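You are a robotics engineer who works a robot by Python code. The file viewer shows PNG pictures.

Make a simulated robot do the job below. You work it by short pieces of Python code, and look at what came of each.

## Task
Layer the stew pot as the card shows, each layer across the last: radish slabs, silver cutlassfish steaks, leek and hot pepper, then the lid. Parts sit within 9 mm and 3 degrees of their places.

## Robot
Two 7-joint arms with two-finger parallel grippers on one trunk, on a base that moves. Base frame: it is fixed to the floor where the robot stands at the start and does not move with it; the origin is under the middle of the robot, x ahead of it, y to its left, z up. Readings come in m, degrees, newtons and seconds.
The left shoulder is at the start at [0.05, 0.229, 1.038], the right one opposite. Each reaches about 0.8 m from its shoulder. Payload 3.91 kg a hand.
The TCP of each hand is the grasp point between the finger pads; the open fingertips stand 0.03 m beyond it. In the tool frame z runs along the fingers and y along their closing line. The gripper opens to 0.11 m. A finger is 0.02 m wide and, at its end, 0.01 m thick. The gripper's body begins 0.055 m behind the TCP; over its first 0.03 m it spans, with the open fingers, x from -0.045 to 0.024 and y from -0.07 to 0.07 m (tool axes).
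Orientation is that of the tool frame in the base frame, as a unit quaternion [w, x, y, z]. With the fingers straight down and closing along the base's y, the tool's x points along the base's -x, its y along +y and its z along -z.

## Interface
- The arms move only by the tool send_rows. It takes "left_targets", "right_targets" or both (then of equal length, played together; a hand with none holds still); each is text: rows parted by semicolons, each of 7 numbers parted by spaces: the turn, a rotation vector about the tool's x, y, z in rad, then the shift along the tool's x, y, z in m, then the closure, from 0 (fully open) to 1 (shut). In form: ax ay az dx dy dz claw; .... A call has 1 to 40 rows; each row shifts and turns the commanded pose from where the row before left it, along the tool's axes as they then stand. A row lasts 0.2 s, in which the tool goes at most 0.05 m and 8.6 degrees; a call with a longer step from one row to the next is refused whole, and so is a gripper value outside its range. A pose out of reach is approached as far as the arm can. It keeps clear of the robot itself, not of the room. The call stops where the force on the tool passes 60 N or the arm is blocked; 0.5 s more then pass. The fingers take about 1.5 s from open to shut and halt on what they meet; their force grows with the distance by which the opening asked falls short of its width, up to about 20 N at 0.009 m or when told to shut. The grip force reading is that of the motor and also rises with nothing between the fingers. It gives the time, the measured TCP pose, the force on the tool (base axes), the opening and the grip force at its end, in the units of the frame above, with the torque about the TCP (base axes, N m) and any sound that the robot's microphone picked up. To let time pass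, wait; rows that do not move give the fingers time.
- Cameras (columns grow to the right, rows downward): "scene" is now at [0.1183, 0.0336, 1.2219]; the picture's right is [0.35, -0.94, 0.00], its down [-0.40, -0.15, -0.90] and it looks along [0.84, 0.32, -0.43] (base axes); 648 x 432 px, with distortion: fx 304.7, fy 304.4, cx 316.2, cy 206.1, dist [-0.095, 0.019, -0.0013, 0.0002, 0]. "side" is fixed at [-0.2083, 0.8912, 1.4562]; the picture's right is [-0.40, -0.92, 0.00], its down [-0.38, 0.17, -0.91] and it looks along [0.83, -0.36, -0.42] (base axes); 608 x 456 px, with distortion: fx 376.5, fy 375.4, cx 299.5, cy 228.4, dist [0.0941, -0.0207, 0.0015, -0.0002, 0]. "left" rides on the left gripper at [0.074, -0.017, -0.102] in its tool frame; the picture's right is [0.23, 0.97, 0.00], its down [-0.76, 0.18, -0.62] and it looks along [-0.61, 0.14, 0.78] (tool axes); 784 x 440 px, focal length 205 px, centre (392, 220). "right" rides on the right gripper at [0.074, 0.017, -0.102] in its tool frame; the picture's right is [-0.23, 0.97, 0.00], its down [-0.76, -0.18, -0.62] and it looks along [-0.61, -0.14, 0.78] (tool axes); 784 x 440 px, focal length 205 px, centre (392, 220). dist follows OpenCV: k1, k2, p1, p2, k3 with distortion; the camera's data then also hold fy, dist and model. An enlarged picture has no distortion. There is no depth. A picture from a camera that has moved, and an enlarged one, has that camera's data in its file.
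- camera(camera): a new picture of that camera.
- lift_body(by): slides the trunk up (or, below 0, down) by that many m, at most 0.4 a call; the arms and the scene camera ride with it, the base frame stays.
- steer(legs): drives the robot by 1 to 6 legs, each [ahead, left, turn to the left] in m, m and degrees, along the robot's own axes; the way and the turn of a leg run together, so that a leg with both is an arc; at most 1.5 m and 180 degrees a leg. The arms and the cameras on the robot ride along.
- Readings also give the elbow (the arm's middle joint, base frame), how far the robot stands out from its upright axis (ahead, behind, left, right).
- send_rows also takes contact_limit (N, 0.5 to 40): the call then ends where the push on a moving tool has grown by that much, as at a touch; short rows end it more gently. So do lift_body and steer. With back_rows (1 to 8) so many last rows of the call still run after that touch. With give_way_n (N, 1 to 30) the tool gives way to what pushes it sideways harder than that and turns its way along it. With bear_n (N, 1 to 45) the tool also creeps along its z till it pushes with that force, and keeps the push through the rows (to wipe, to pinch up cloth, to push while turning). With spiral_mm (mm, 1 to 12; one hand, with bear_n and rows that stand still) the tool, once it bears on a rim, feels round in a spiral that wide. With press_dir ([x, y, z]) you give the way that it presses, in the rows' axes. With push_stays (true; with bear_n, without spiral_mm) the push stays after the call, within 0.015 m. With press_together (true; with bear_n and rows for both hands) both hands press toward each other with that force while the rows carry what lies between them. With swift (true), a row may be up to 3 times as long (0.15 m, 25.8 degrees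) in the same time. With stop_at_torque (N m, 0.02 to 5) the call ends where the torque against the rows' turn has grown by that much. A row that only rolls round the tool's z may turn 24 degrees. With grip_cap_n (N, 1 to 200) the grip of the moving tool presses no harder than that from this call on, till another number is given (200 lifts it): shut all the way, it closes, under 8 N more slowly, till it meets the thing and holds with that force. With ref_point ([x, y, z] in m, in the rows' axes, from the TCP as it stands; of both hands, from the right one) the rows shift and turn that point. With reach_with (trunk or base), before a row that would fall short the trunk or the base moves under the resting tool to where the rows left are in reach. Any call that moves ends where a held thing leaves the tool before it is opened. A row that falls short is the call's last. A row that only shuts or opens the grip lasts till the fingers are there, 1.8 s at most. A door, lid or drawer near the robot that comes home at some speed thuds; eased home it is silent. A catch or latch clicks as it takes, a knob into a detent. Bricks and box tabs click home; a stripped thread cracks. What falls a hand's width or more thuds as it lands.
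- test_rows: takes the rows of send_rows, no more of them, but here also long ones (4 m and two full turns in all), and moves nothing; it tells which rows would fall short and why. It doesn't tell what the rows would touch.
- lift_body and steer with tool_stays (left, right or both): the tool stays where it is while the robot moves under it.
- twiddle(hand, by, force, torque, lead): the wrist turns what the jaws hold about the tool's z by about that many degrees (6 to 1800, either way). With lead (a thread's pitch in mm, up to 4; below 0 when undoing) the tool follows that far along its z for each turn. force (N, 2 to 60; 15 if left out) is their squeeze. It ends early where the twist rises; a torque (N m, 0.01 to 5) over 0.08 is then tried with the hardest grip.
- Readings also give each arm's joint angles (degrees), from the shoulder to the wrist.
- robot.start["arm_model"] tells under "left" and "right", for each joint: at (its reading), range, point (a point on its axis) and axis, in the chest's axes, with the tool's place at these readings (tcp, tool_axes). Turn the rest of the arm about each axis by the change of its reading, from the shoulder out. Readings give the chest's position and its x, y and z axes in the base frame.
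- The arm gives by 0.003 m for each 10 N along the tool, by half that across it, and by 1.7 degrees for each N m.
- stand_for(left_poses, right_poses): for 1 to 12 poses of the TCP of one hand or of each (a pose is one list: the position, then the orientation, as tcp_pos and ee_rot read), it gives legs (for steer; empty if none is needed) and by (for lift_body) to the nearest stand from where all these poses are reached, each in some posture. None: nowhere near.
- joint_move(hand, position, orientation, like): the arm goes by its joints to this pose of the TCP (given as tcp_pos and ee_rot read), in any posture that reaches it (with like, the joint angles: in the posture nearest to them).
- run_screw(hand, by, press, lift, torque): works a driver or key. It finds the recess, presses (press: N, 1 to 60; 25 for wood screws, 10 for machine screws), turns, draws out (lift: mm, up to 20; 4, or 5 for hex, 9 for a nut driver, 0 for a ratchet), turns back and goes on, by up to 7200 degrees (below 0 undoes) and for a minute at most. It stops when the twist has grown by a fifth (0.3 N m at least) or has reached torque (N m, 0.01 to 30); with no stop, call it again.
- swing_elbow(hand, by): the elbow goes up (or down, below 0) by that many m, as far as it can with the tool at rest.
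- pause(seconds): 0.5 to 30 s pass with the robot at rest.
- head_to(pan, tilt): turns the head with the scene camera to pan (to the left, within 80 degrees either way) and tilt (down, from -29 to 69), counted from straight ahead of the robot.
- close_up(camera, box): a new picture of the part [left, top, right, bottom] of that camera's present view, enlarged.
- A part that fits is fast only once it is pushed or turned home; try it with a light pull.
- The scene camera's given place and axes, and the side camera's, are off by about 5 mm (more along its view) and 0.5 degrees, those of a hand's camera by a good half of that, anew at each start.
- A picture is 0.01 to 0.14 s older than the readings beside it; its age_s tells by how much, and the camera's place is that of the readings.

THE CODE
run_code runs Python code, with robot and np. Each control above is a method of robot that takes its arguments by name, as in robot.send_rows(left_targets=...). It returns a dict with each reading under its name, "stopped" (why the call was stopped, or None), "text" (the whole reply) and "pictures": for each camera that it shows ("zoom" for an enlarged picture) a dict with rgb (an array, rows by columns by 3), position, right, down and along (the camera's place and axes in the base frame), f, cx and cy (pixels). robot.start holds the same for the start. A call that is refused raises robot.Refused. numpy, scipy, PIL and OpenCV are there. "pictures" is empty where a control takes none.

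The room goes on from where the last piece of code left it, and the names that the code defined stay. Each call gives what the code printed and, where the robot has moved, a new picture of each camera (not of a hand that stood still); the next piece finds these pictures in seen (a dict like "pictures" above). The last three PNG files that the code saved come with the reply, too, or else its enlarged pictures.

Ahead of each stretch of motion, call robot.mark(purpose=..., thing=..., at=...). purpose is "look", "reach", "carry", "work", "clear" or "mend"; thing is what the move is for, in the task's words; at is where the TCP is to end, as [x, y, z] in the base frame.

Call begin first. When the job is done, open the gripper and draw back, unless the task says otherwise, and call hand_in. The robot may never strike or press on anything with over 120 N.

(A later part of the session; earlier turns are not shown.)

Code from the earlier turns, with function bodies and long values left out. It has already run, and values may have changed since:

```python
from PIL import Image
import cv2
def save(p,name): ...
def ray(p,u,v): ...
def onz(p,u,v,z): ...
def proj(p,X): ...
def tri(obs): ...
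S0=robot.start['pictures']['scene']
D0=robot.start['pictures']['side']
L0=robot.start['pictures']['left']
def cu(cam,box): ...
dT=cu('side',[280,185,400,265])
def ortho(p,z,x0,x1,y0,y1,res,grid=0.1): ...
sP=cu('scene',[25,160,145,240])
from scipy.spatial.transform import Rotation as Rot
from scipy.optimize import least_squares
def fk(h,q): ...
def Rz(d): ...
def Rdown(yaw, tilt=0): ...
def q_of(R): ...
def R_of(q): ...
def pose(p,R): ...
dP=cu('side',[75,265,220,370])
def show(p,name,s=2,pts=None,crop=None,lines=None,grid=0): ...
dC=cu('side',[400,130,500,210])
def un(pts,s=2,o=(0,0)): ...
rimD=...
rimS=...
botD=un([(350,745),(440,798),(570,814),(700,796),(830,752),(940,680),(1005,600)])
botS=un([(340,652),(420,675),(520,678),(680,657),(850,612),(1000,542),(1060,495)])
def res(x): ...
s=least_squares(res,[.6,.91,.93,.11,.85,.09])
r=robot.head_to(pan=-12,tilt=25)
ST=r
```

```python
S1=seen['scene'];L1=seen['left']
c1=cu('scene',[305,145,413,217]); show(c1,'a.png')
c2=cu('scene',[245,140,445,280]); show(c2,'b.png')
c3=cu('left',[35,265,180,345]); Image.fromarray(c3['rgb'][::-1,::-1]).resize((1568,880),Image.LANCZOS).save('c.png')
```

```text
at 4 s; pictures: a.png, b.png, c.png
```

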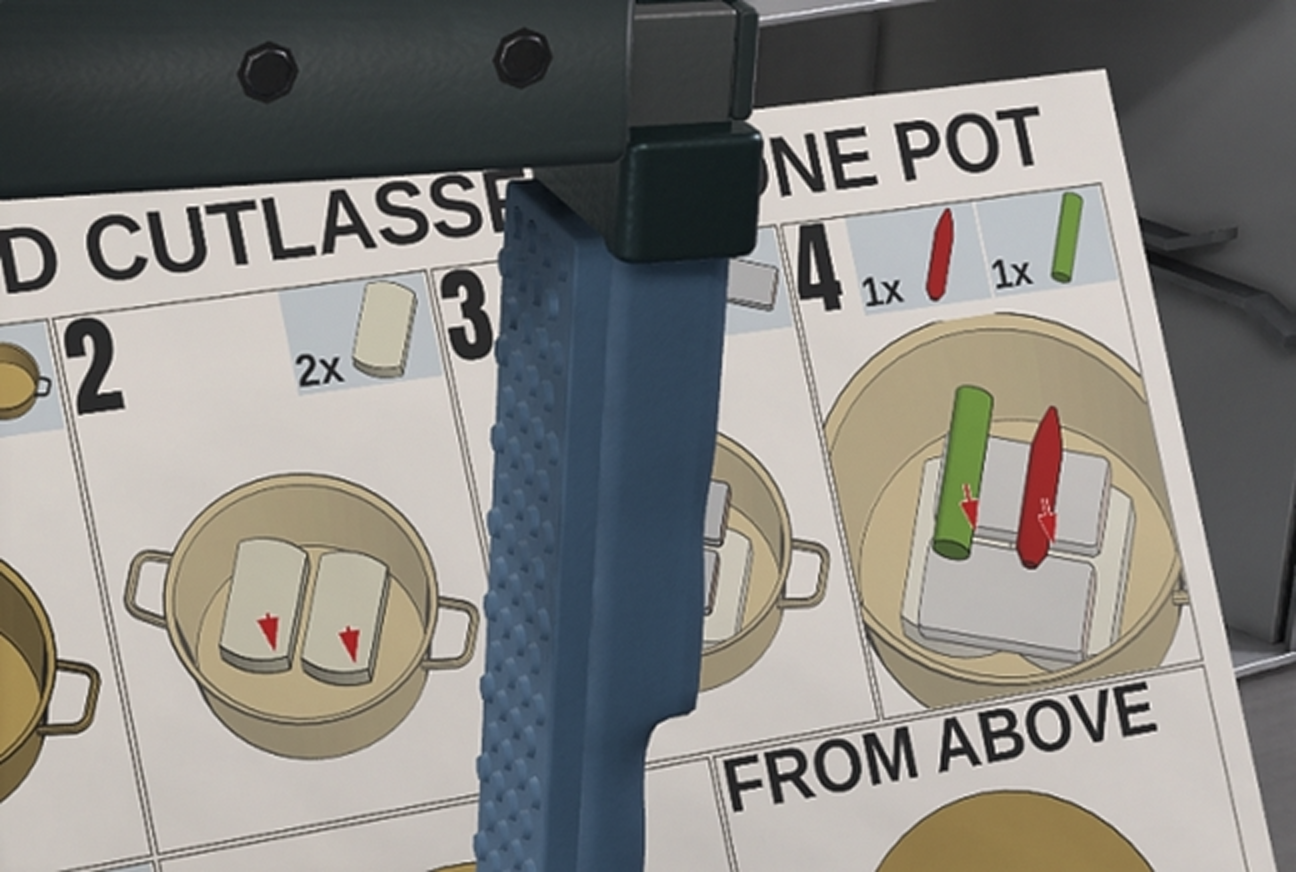

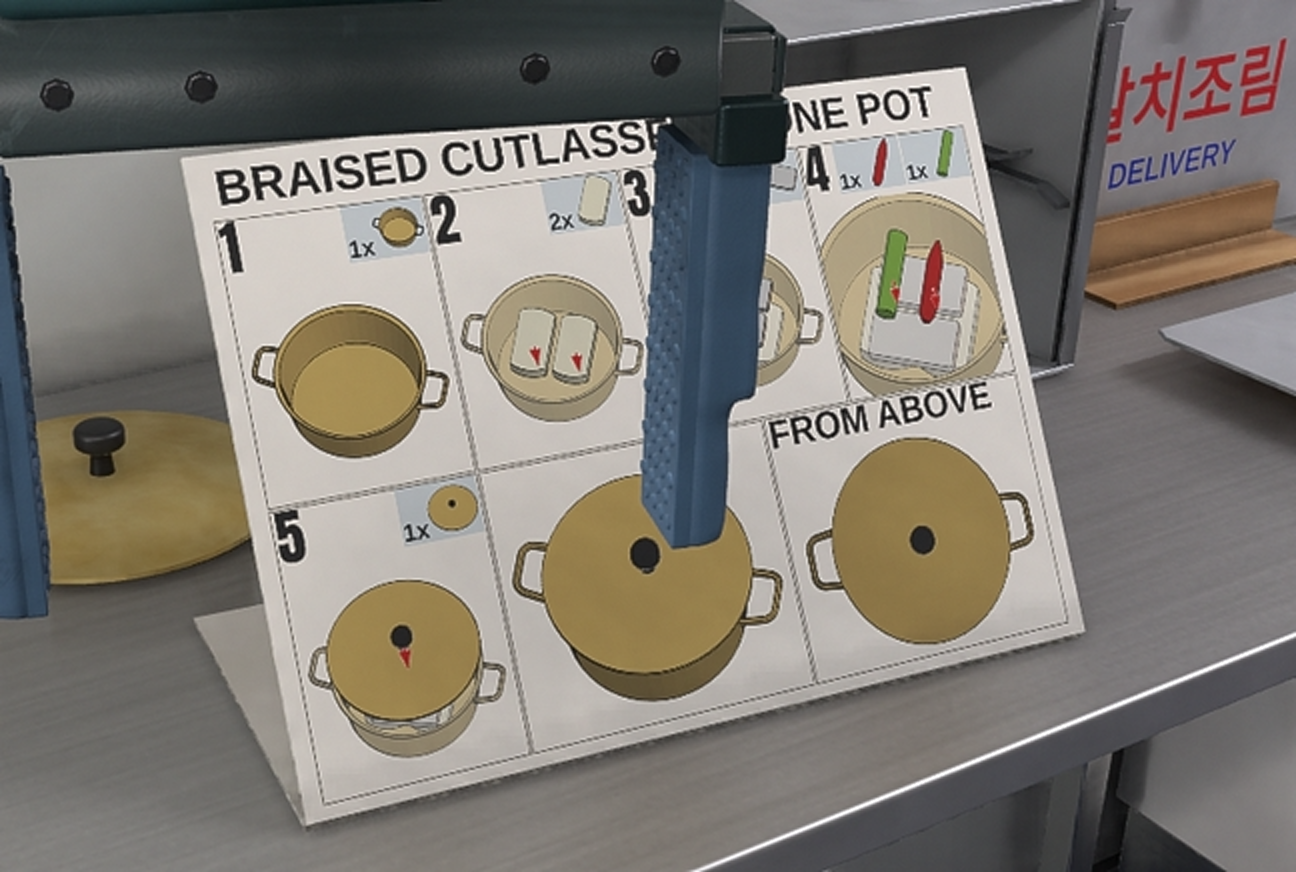

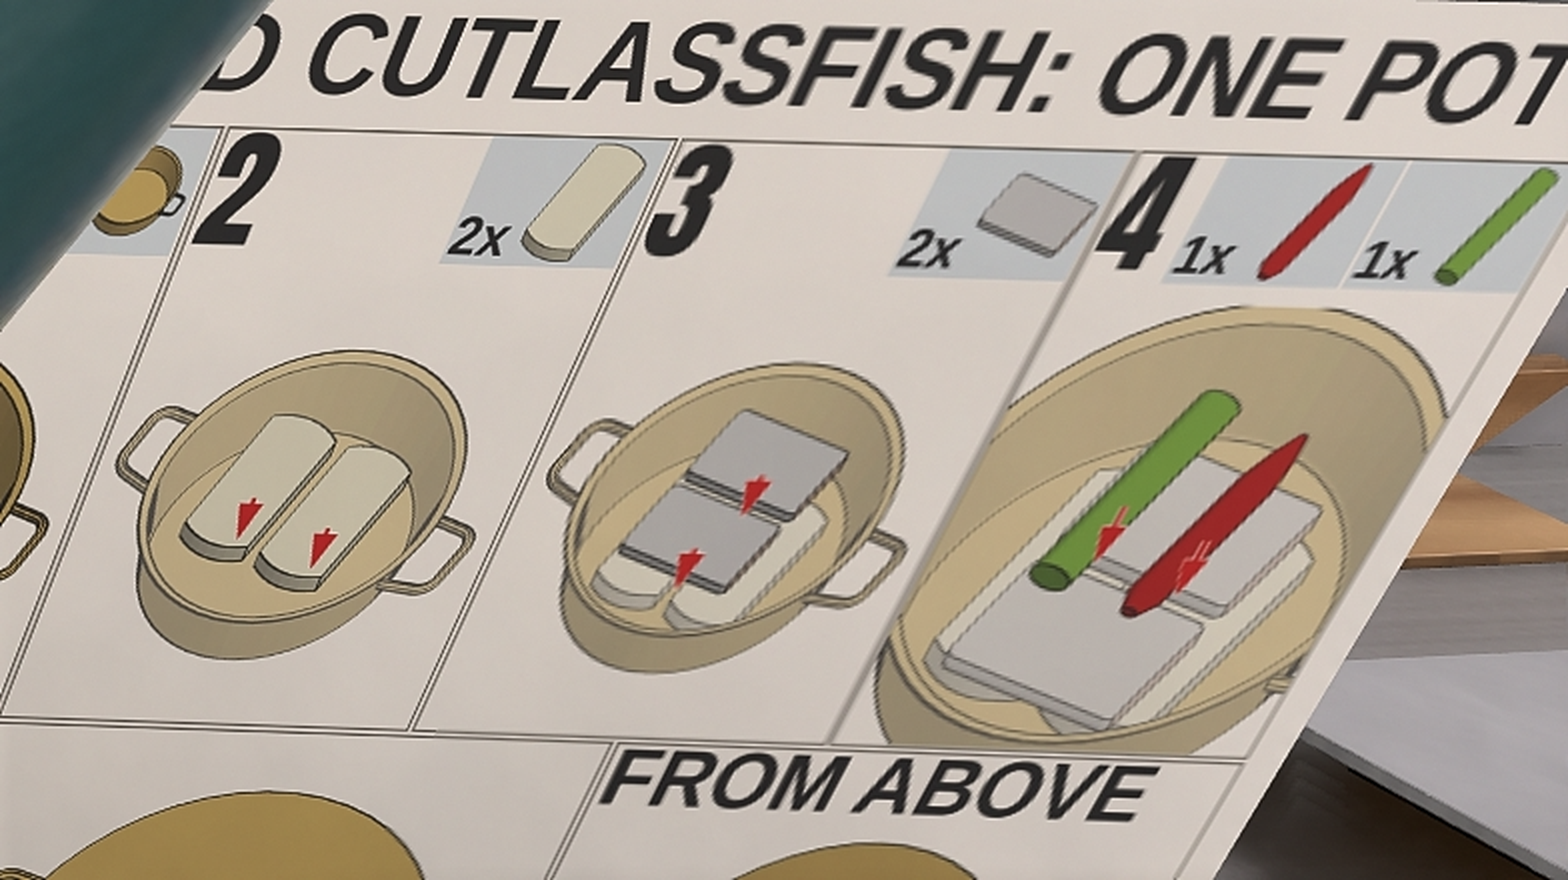

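```python
cc=un([(181,158),(965,67),(1084,631),(306,826)])
def cardpts(x,ab):
    R=Rot.from_rotvec(x[3:6]).as_matrix(); ab=np.atleast_2d(ab)
    return x[:3]+ab[:,:1]*R[:,0]+ab[:,1:2]*R[:,1]
R0=np.array([[.13,-.99,0],[-.5,-.07,-.86],[0,0,0]]);R0[2]=np.cross(R0[0],R0[1])
def res(x):
    P=cardpts(x,[(0,0),(x[6],0),(x[6],x[7]),(0,x[7])])
    return np.r_[(proj(c2,P)-cc).ravel(),(P[3,2]-0.855)*1000]
s=least_squares(res,np.r_[.91,-.06,1.12,Rot.from_matrix(R0.T).as_rotvec(),.42,.3]);XC=s.x;print(XC,s.fun,cardpts(XC,[(0,0),(XC[6],0),(XC[6],XC[7]),(0,XC[7])]))
def rect(p,x,a0,a1,b0,b1,rs):
    A,B=np.meshgrid(np.arange(a0,a1,rs),np.arange(b0,b1,rs))
    uv=proj(p,cardpts(x,np.c_[A.ravel(),B.ravel()])).astype(np.float32)
    return cv2.remap(p['rgb'],uv[:,0].reshape(A.shape),uv[:,1].reshape(A.shape),cv2.INTER_CUBIC)
P2=rect(c1,XC,0.10,0.215,0.05,0.17,0.00012); Image.fromarray(P2).save('a.png')
P4=rect(c1,XC,0.295,0.415,0.03,0.17,0.00012); Image.fromarray(P4).save('b.png')
Image.fromarray(rect(c2,XC,0,XC[6],0,XC[7],0.0004)).save('c.png')
```

```text
[ 0.9309 -0.0599  1.1157 -1.6965  1.4071 -0.813   0.4222  0.3007] [-0.0727 -0.0009  0.0324  0.0104 -0.0242  0.0294  0.0648 -0.0326 -0.    ] [[ 0.9309 -0.0599  1.1157]
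 [ 1.0092 -0.4747  1.1152]
 [ 0.8619 -0.5022  0.8546]
 [ 0.7836 -0.0874  0.855 ]]
at 4 s; pictures: a.png, b.png, c.png
```

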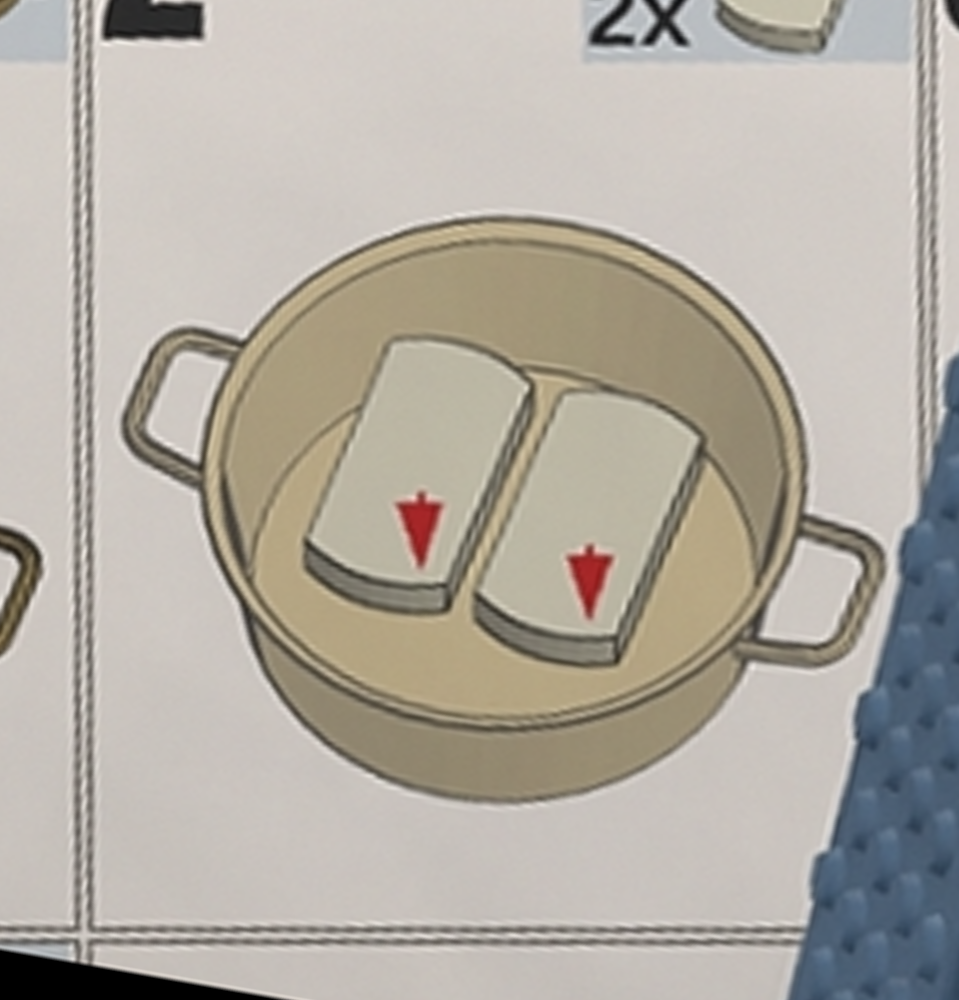

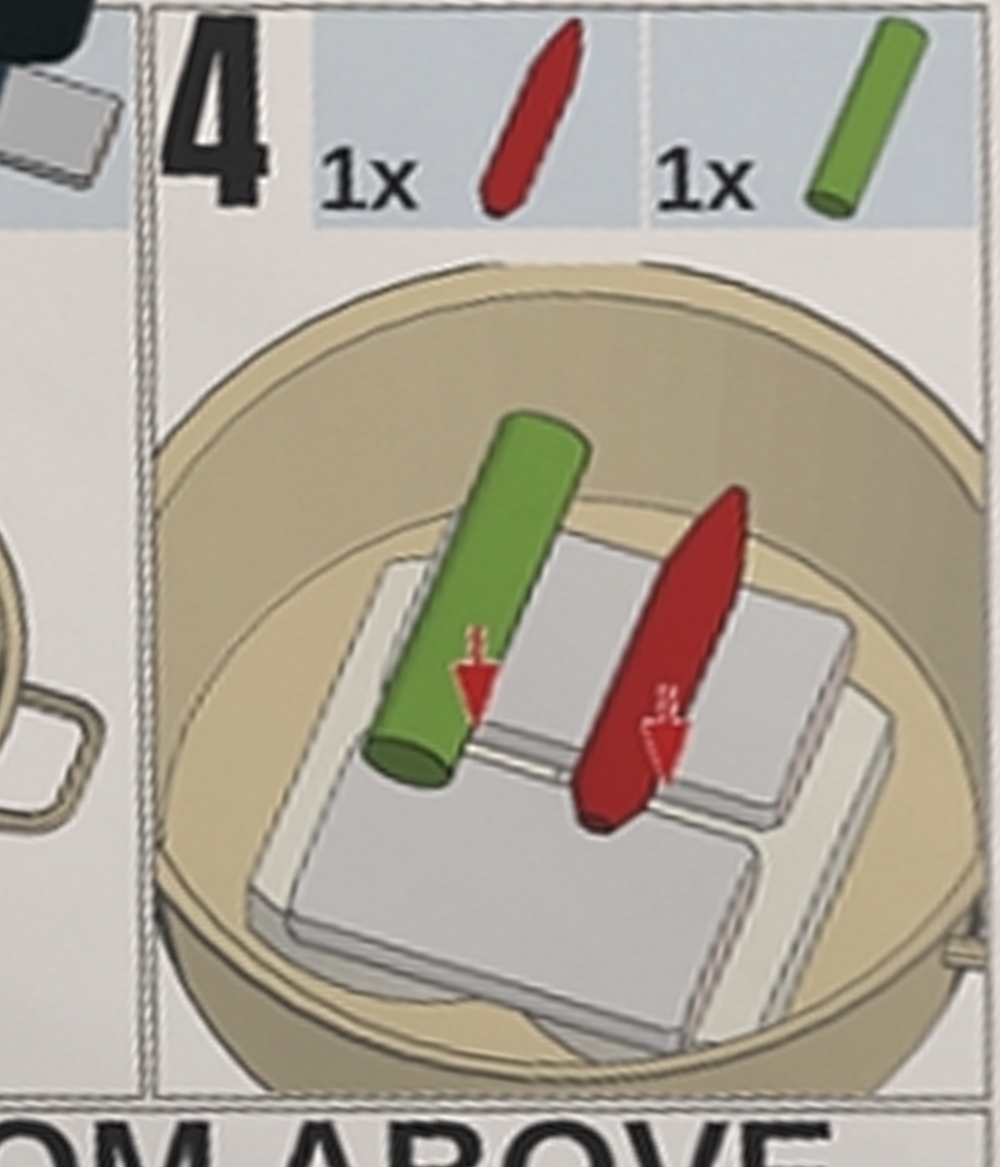

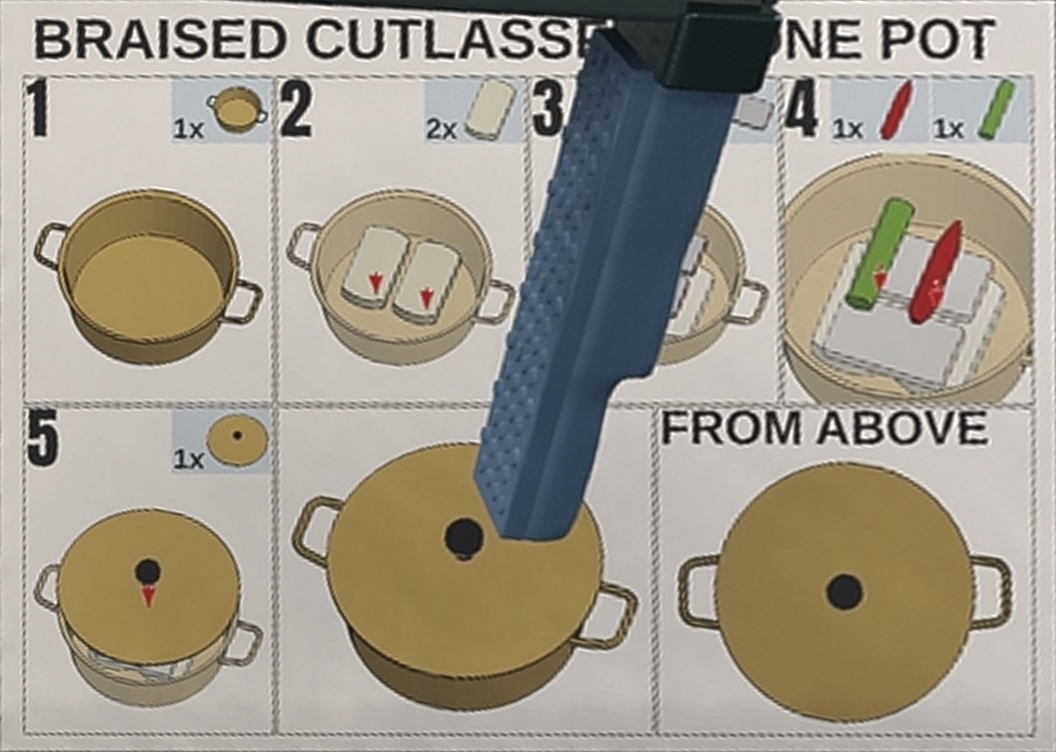

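```python
a=onz(S1,0,409,0.853);b=onz(S1,535,205,0.853);print(a,b,np.degrees(np.arctan2(*(a-b)[1::-1]))-90)
a=onz(L1,738,168,0.853);b=onz(L1,10,215,0.853);print(a,b,np.degrees(np.arctan2(*(a-b)[1::-1]))-90)
lz=cu('left',[500,70,700,182]); show(lz,'a.png',1)
sT1=cu('scene',[105,205,245,310]); show(sT1,'b.png')
lP1=cu('left',[520,210,660,290]); show(lP1,'c.png',2)
```

```text
[0.4987 0.4528 0.853 ] [ 1.0147 -1.145   0.853 ] 17.899497436413313
[0.291  1.1097 0.853 ] [ 0.8537 -0.6825  0.853 ] 17.430739443241222
at 4 s; pictures: a.png, b.png, c.png
```

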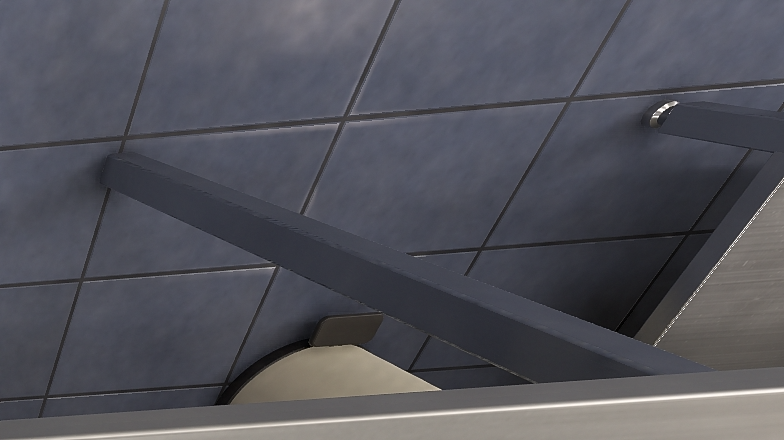

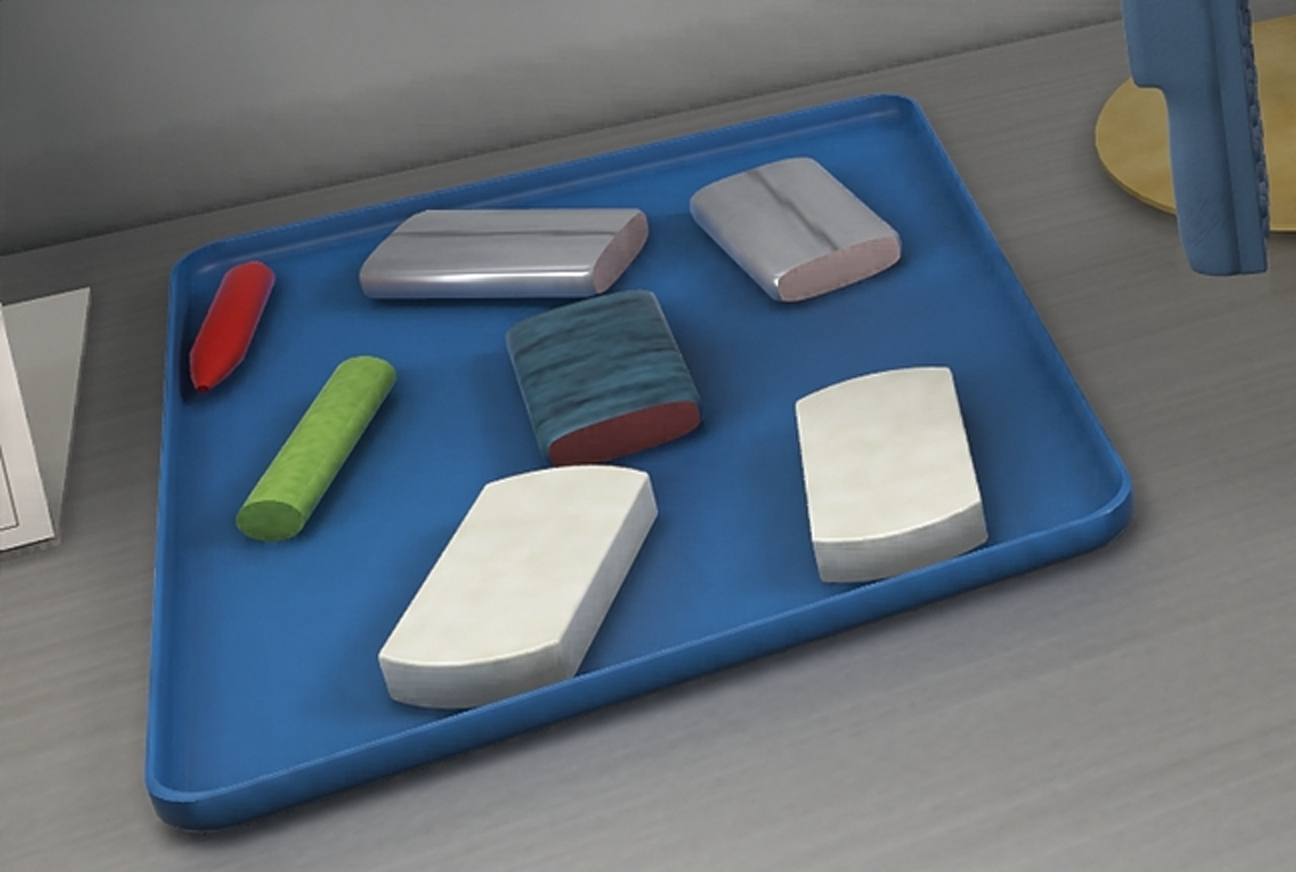

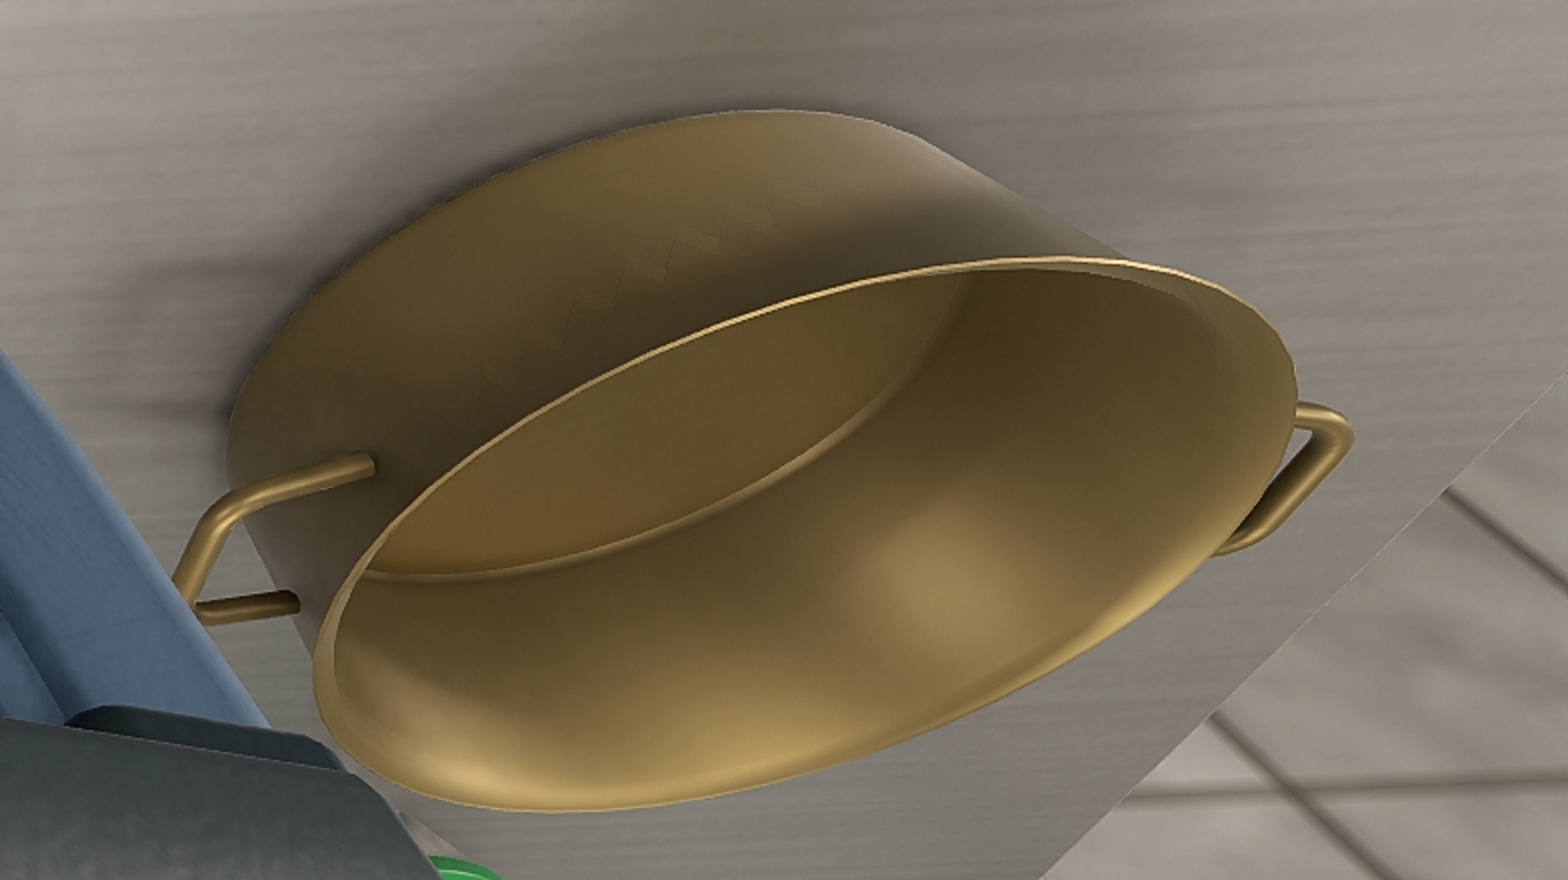

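```python
TH=17.7
RT=Rz(TH)
def W(u,v,z=0): return RT@np.array([u,v,z],float)
def Tb(p): return RT.T@np.array(p,float)
print('leg',Tb(onz(lz,108,155,0)),Tb(onz(lz,103,186,0)),'bin',Tb(onz(lz,310,345,0)),Tb(onz(lz,220,400,0)),'other leg',Tb(onz(lz,648,118,0)),'edge',Tb([0.4987,0.4528,0]))
def leg_to(st,u,v,hd):
    x,y,h=st['robot x, y, heading']; x,y=st['chest position'][:2]
    d=Rz(h).T@(W(u,v)-[x,y,0]); th=np.radians(hd-h)
    V=np.eye(2) if abs(th)<1e-4 else np.array([[np.sin(th),-(1-np.cos(th))],[1-np.cos(th),np.sin(th)]])/th
    a,l=np.linalg.solve(V,d[:2]); return [round(float(a),4),round(float(l),4),round(float(hd-h),2)]
lg=leg_to(ST,0.38,-0.04,TH);print(lg)
robot.mark(purpose='reach',thing='radish slabs',at=[0.854,0.152,0.892])
r=robot.steer(legs=[lg]); print(r['stopped'])
ST=robot.head_to(pan=0,tilt=48); print(ST['text'])
```

```text
leg [0.642  0.9248 0.    ] [0.6838 0.931  0.    ] bin [0.961 1.355 0.   ] [1.0518 1.2465 0.    ] other leg [0.654  1.6705 0.    ] edge [0.6128 0.2797 0.    ]
[0.3827, 0.0196, 17.7]
None
t: 7.7
left_tcp_pos: [0.6225, 0.4582, 1.2036]
left_ee_rot: [0.0, -0.152, 0.988, 0.0]
left_contact_force: [-0.1, -0.3, 0.0]
left_torque: [0.03, 0.0, -0.03]
left_finger_gap: 0.1101
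left_grasp_force: 0.0
left_joint angles: [-13.0, 127.2, 37.3, 111.9, -49.0, 92.9, -140.4]
left_elbow: [0.3437, 0.5575, 1.3667]
right_tcp_pos: [0.7871, 0.1408, 1.2247]
right_ee_rot: [0.001, -0.152, 0.988, 0.0]
right_contact_force: [0.0, -0.1, 0.0]
right_torque: [0.04, 0.02, -0.03]
right_finger_gap: 0.1099
right_grasp_force: 0.0
right_joint angles: [108.8, 20.2, -70.5, 89.0, -70.9, 115.3, -103.8]
right_elbow: [0.7855, -0.1282, 1.2795]
trunk travel left (down, up): [-0.398, 0.105]
robot x, y, heading: [0.3732, 0.0772, 17.5]
stands out: [0.457, 0.295, 0.543, 0.386]
chest position: [0.3754, 0.0782, 1.178]
chest axes: [[0.9544, 0.2986, 0.0], [-0.2986, 0.9544, 0.0], [0.0, 0.0, 1.0]]
head pan, tilt: [-0.1, 48.1]
at 8 s; pictures: scene, right, left, side
```

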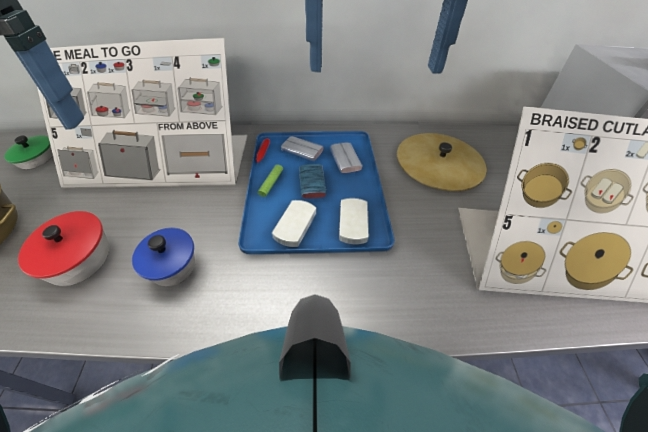

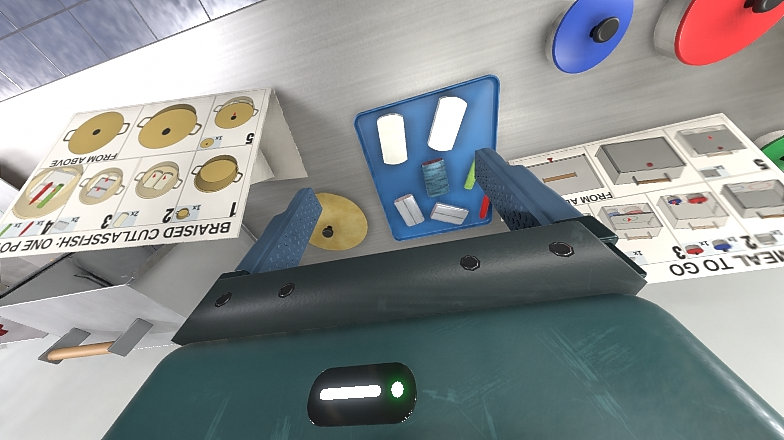

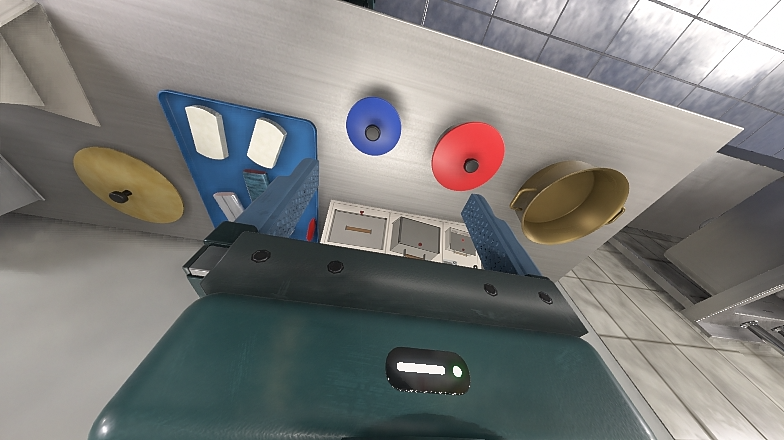

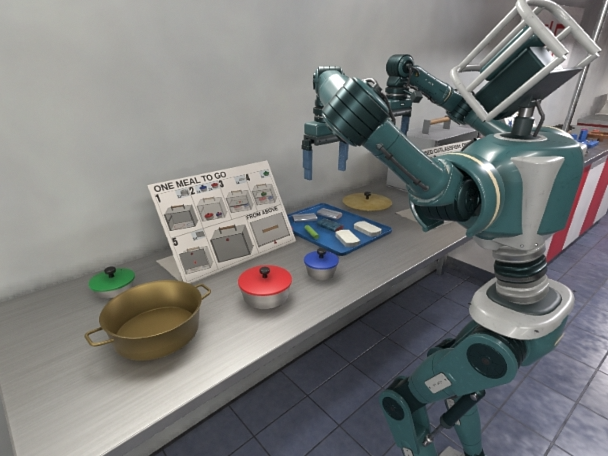

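```python
S2=seen['scene'];L2=seen['left'];R2=seen['right'];ST2=ST
sT2=cu('scene',[232,128,400,256]); show(sT2,'a.png')
rT2=cu('right',[350,85,510,240]); show(rT2,'b.png')
lT2=cu('left',[160,90,320,180]); show(lT2,'c.png')
```

```text
at 8 s; pictures: a.png, b.png, c.png
```

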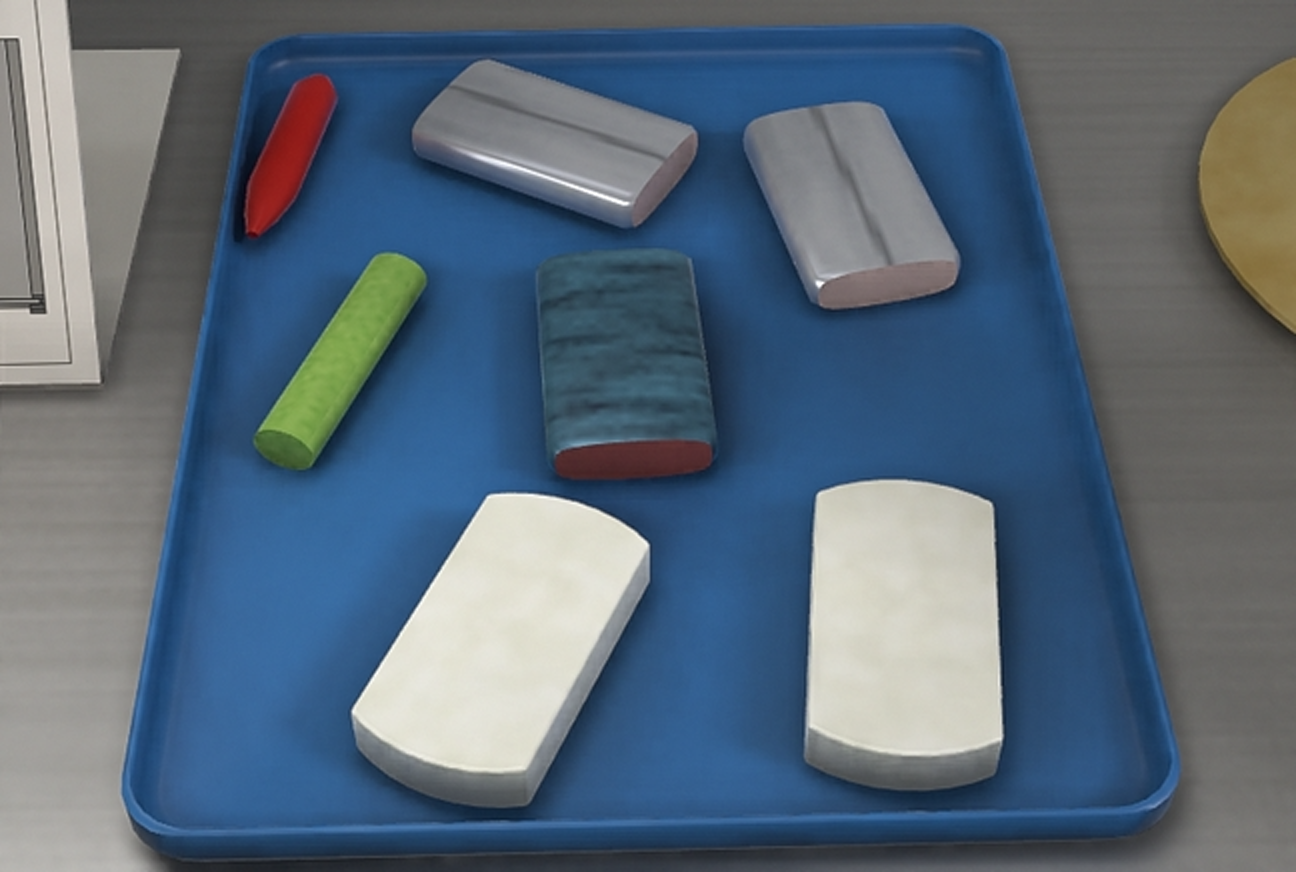

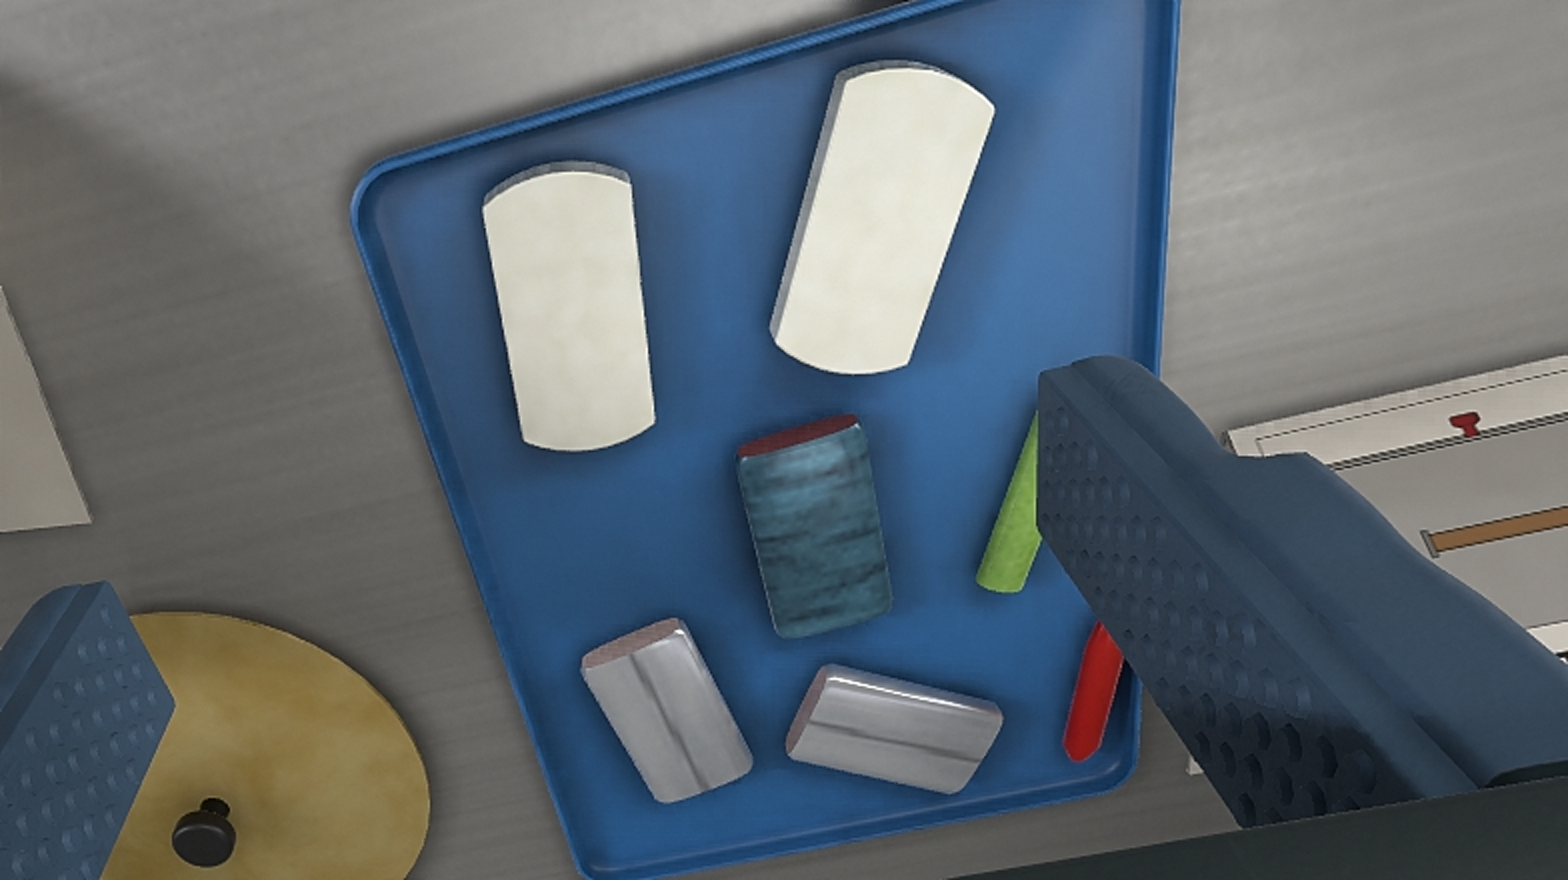

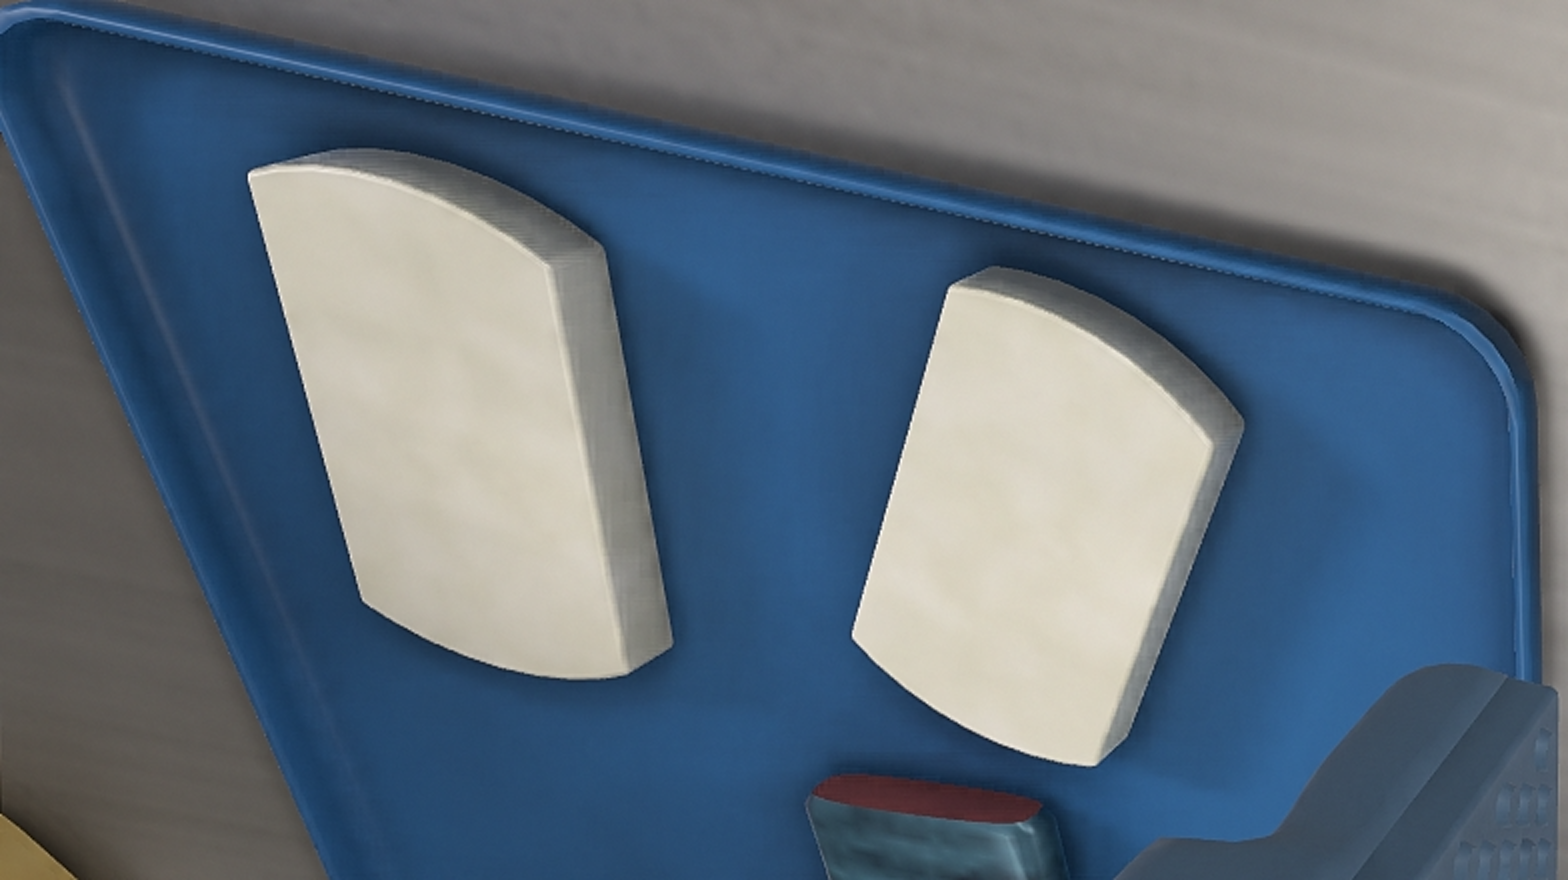

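```python
lP2=cu('left',[495,155,645,250]); show(lP2,'a.png')
show(dT,'b.png')
sL2=cu('scene',[388,124,496,196]); show(sL2,'c.png')
lL2=cu('left',[60,140,200,228]); rL2=cu('right',[270,185,400,258])
```

```text
at 8 s; pictures: a.png, b.png, c.png
```

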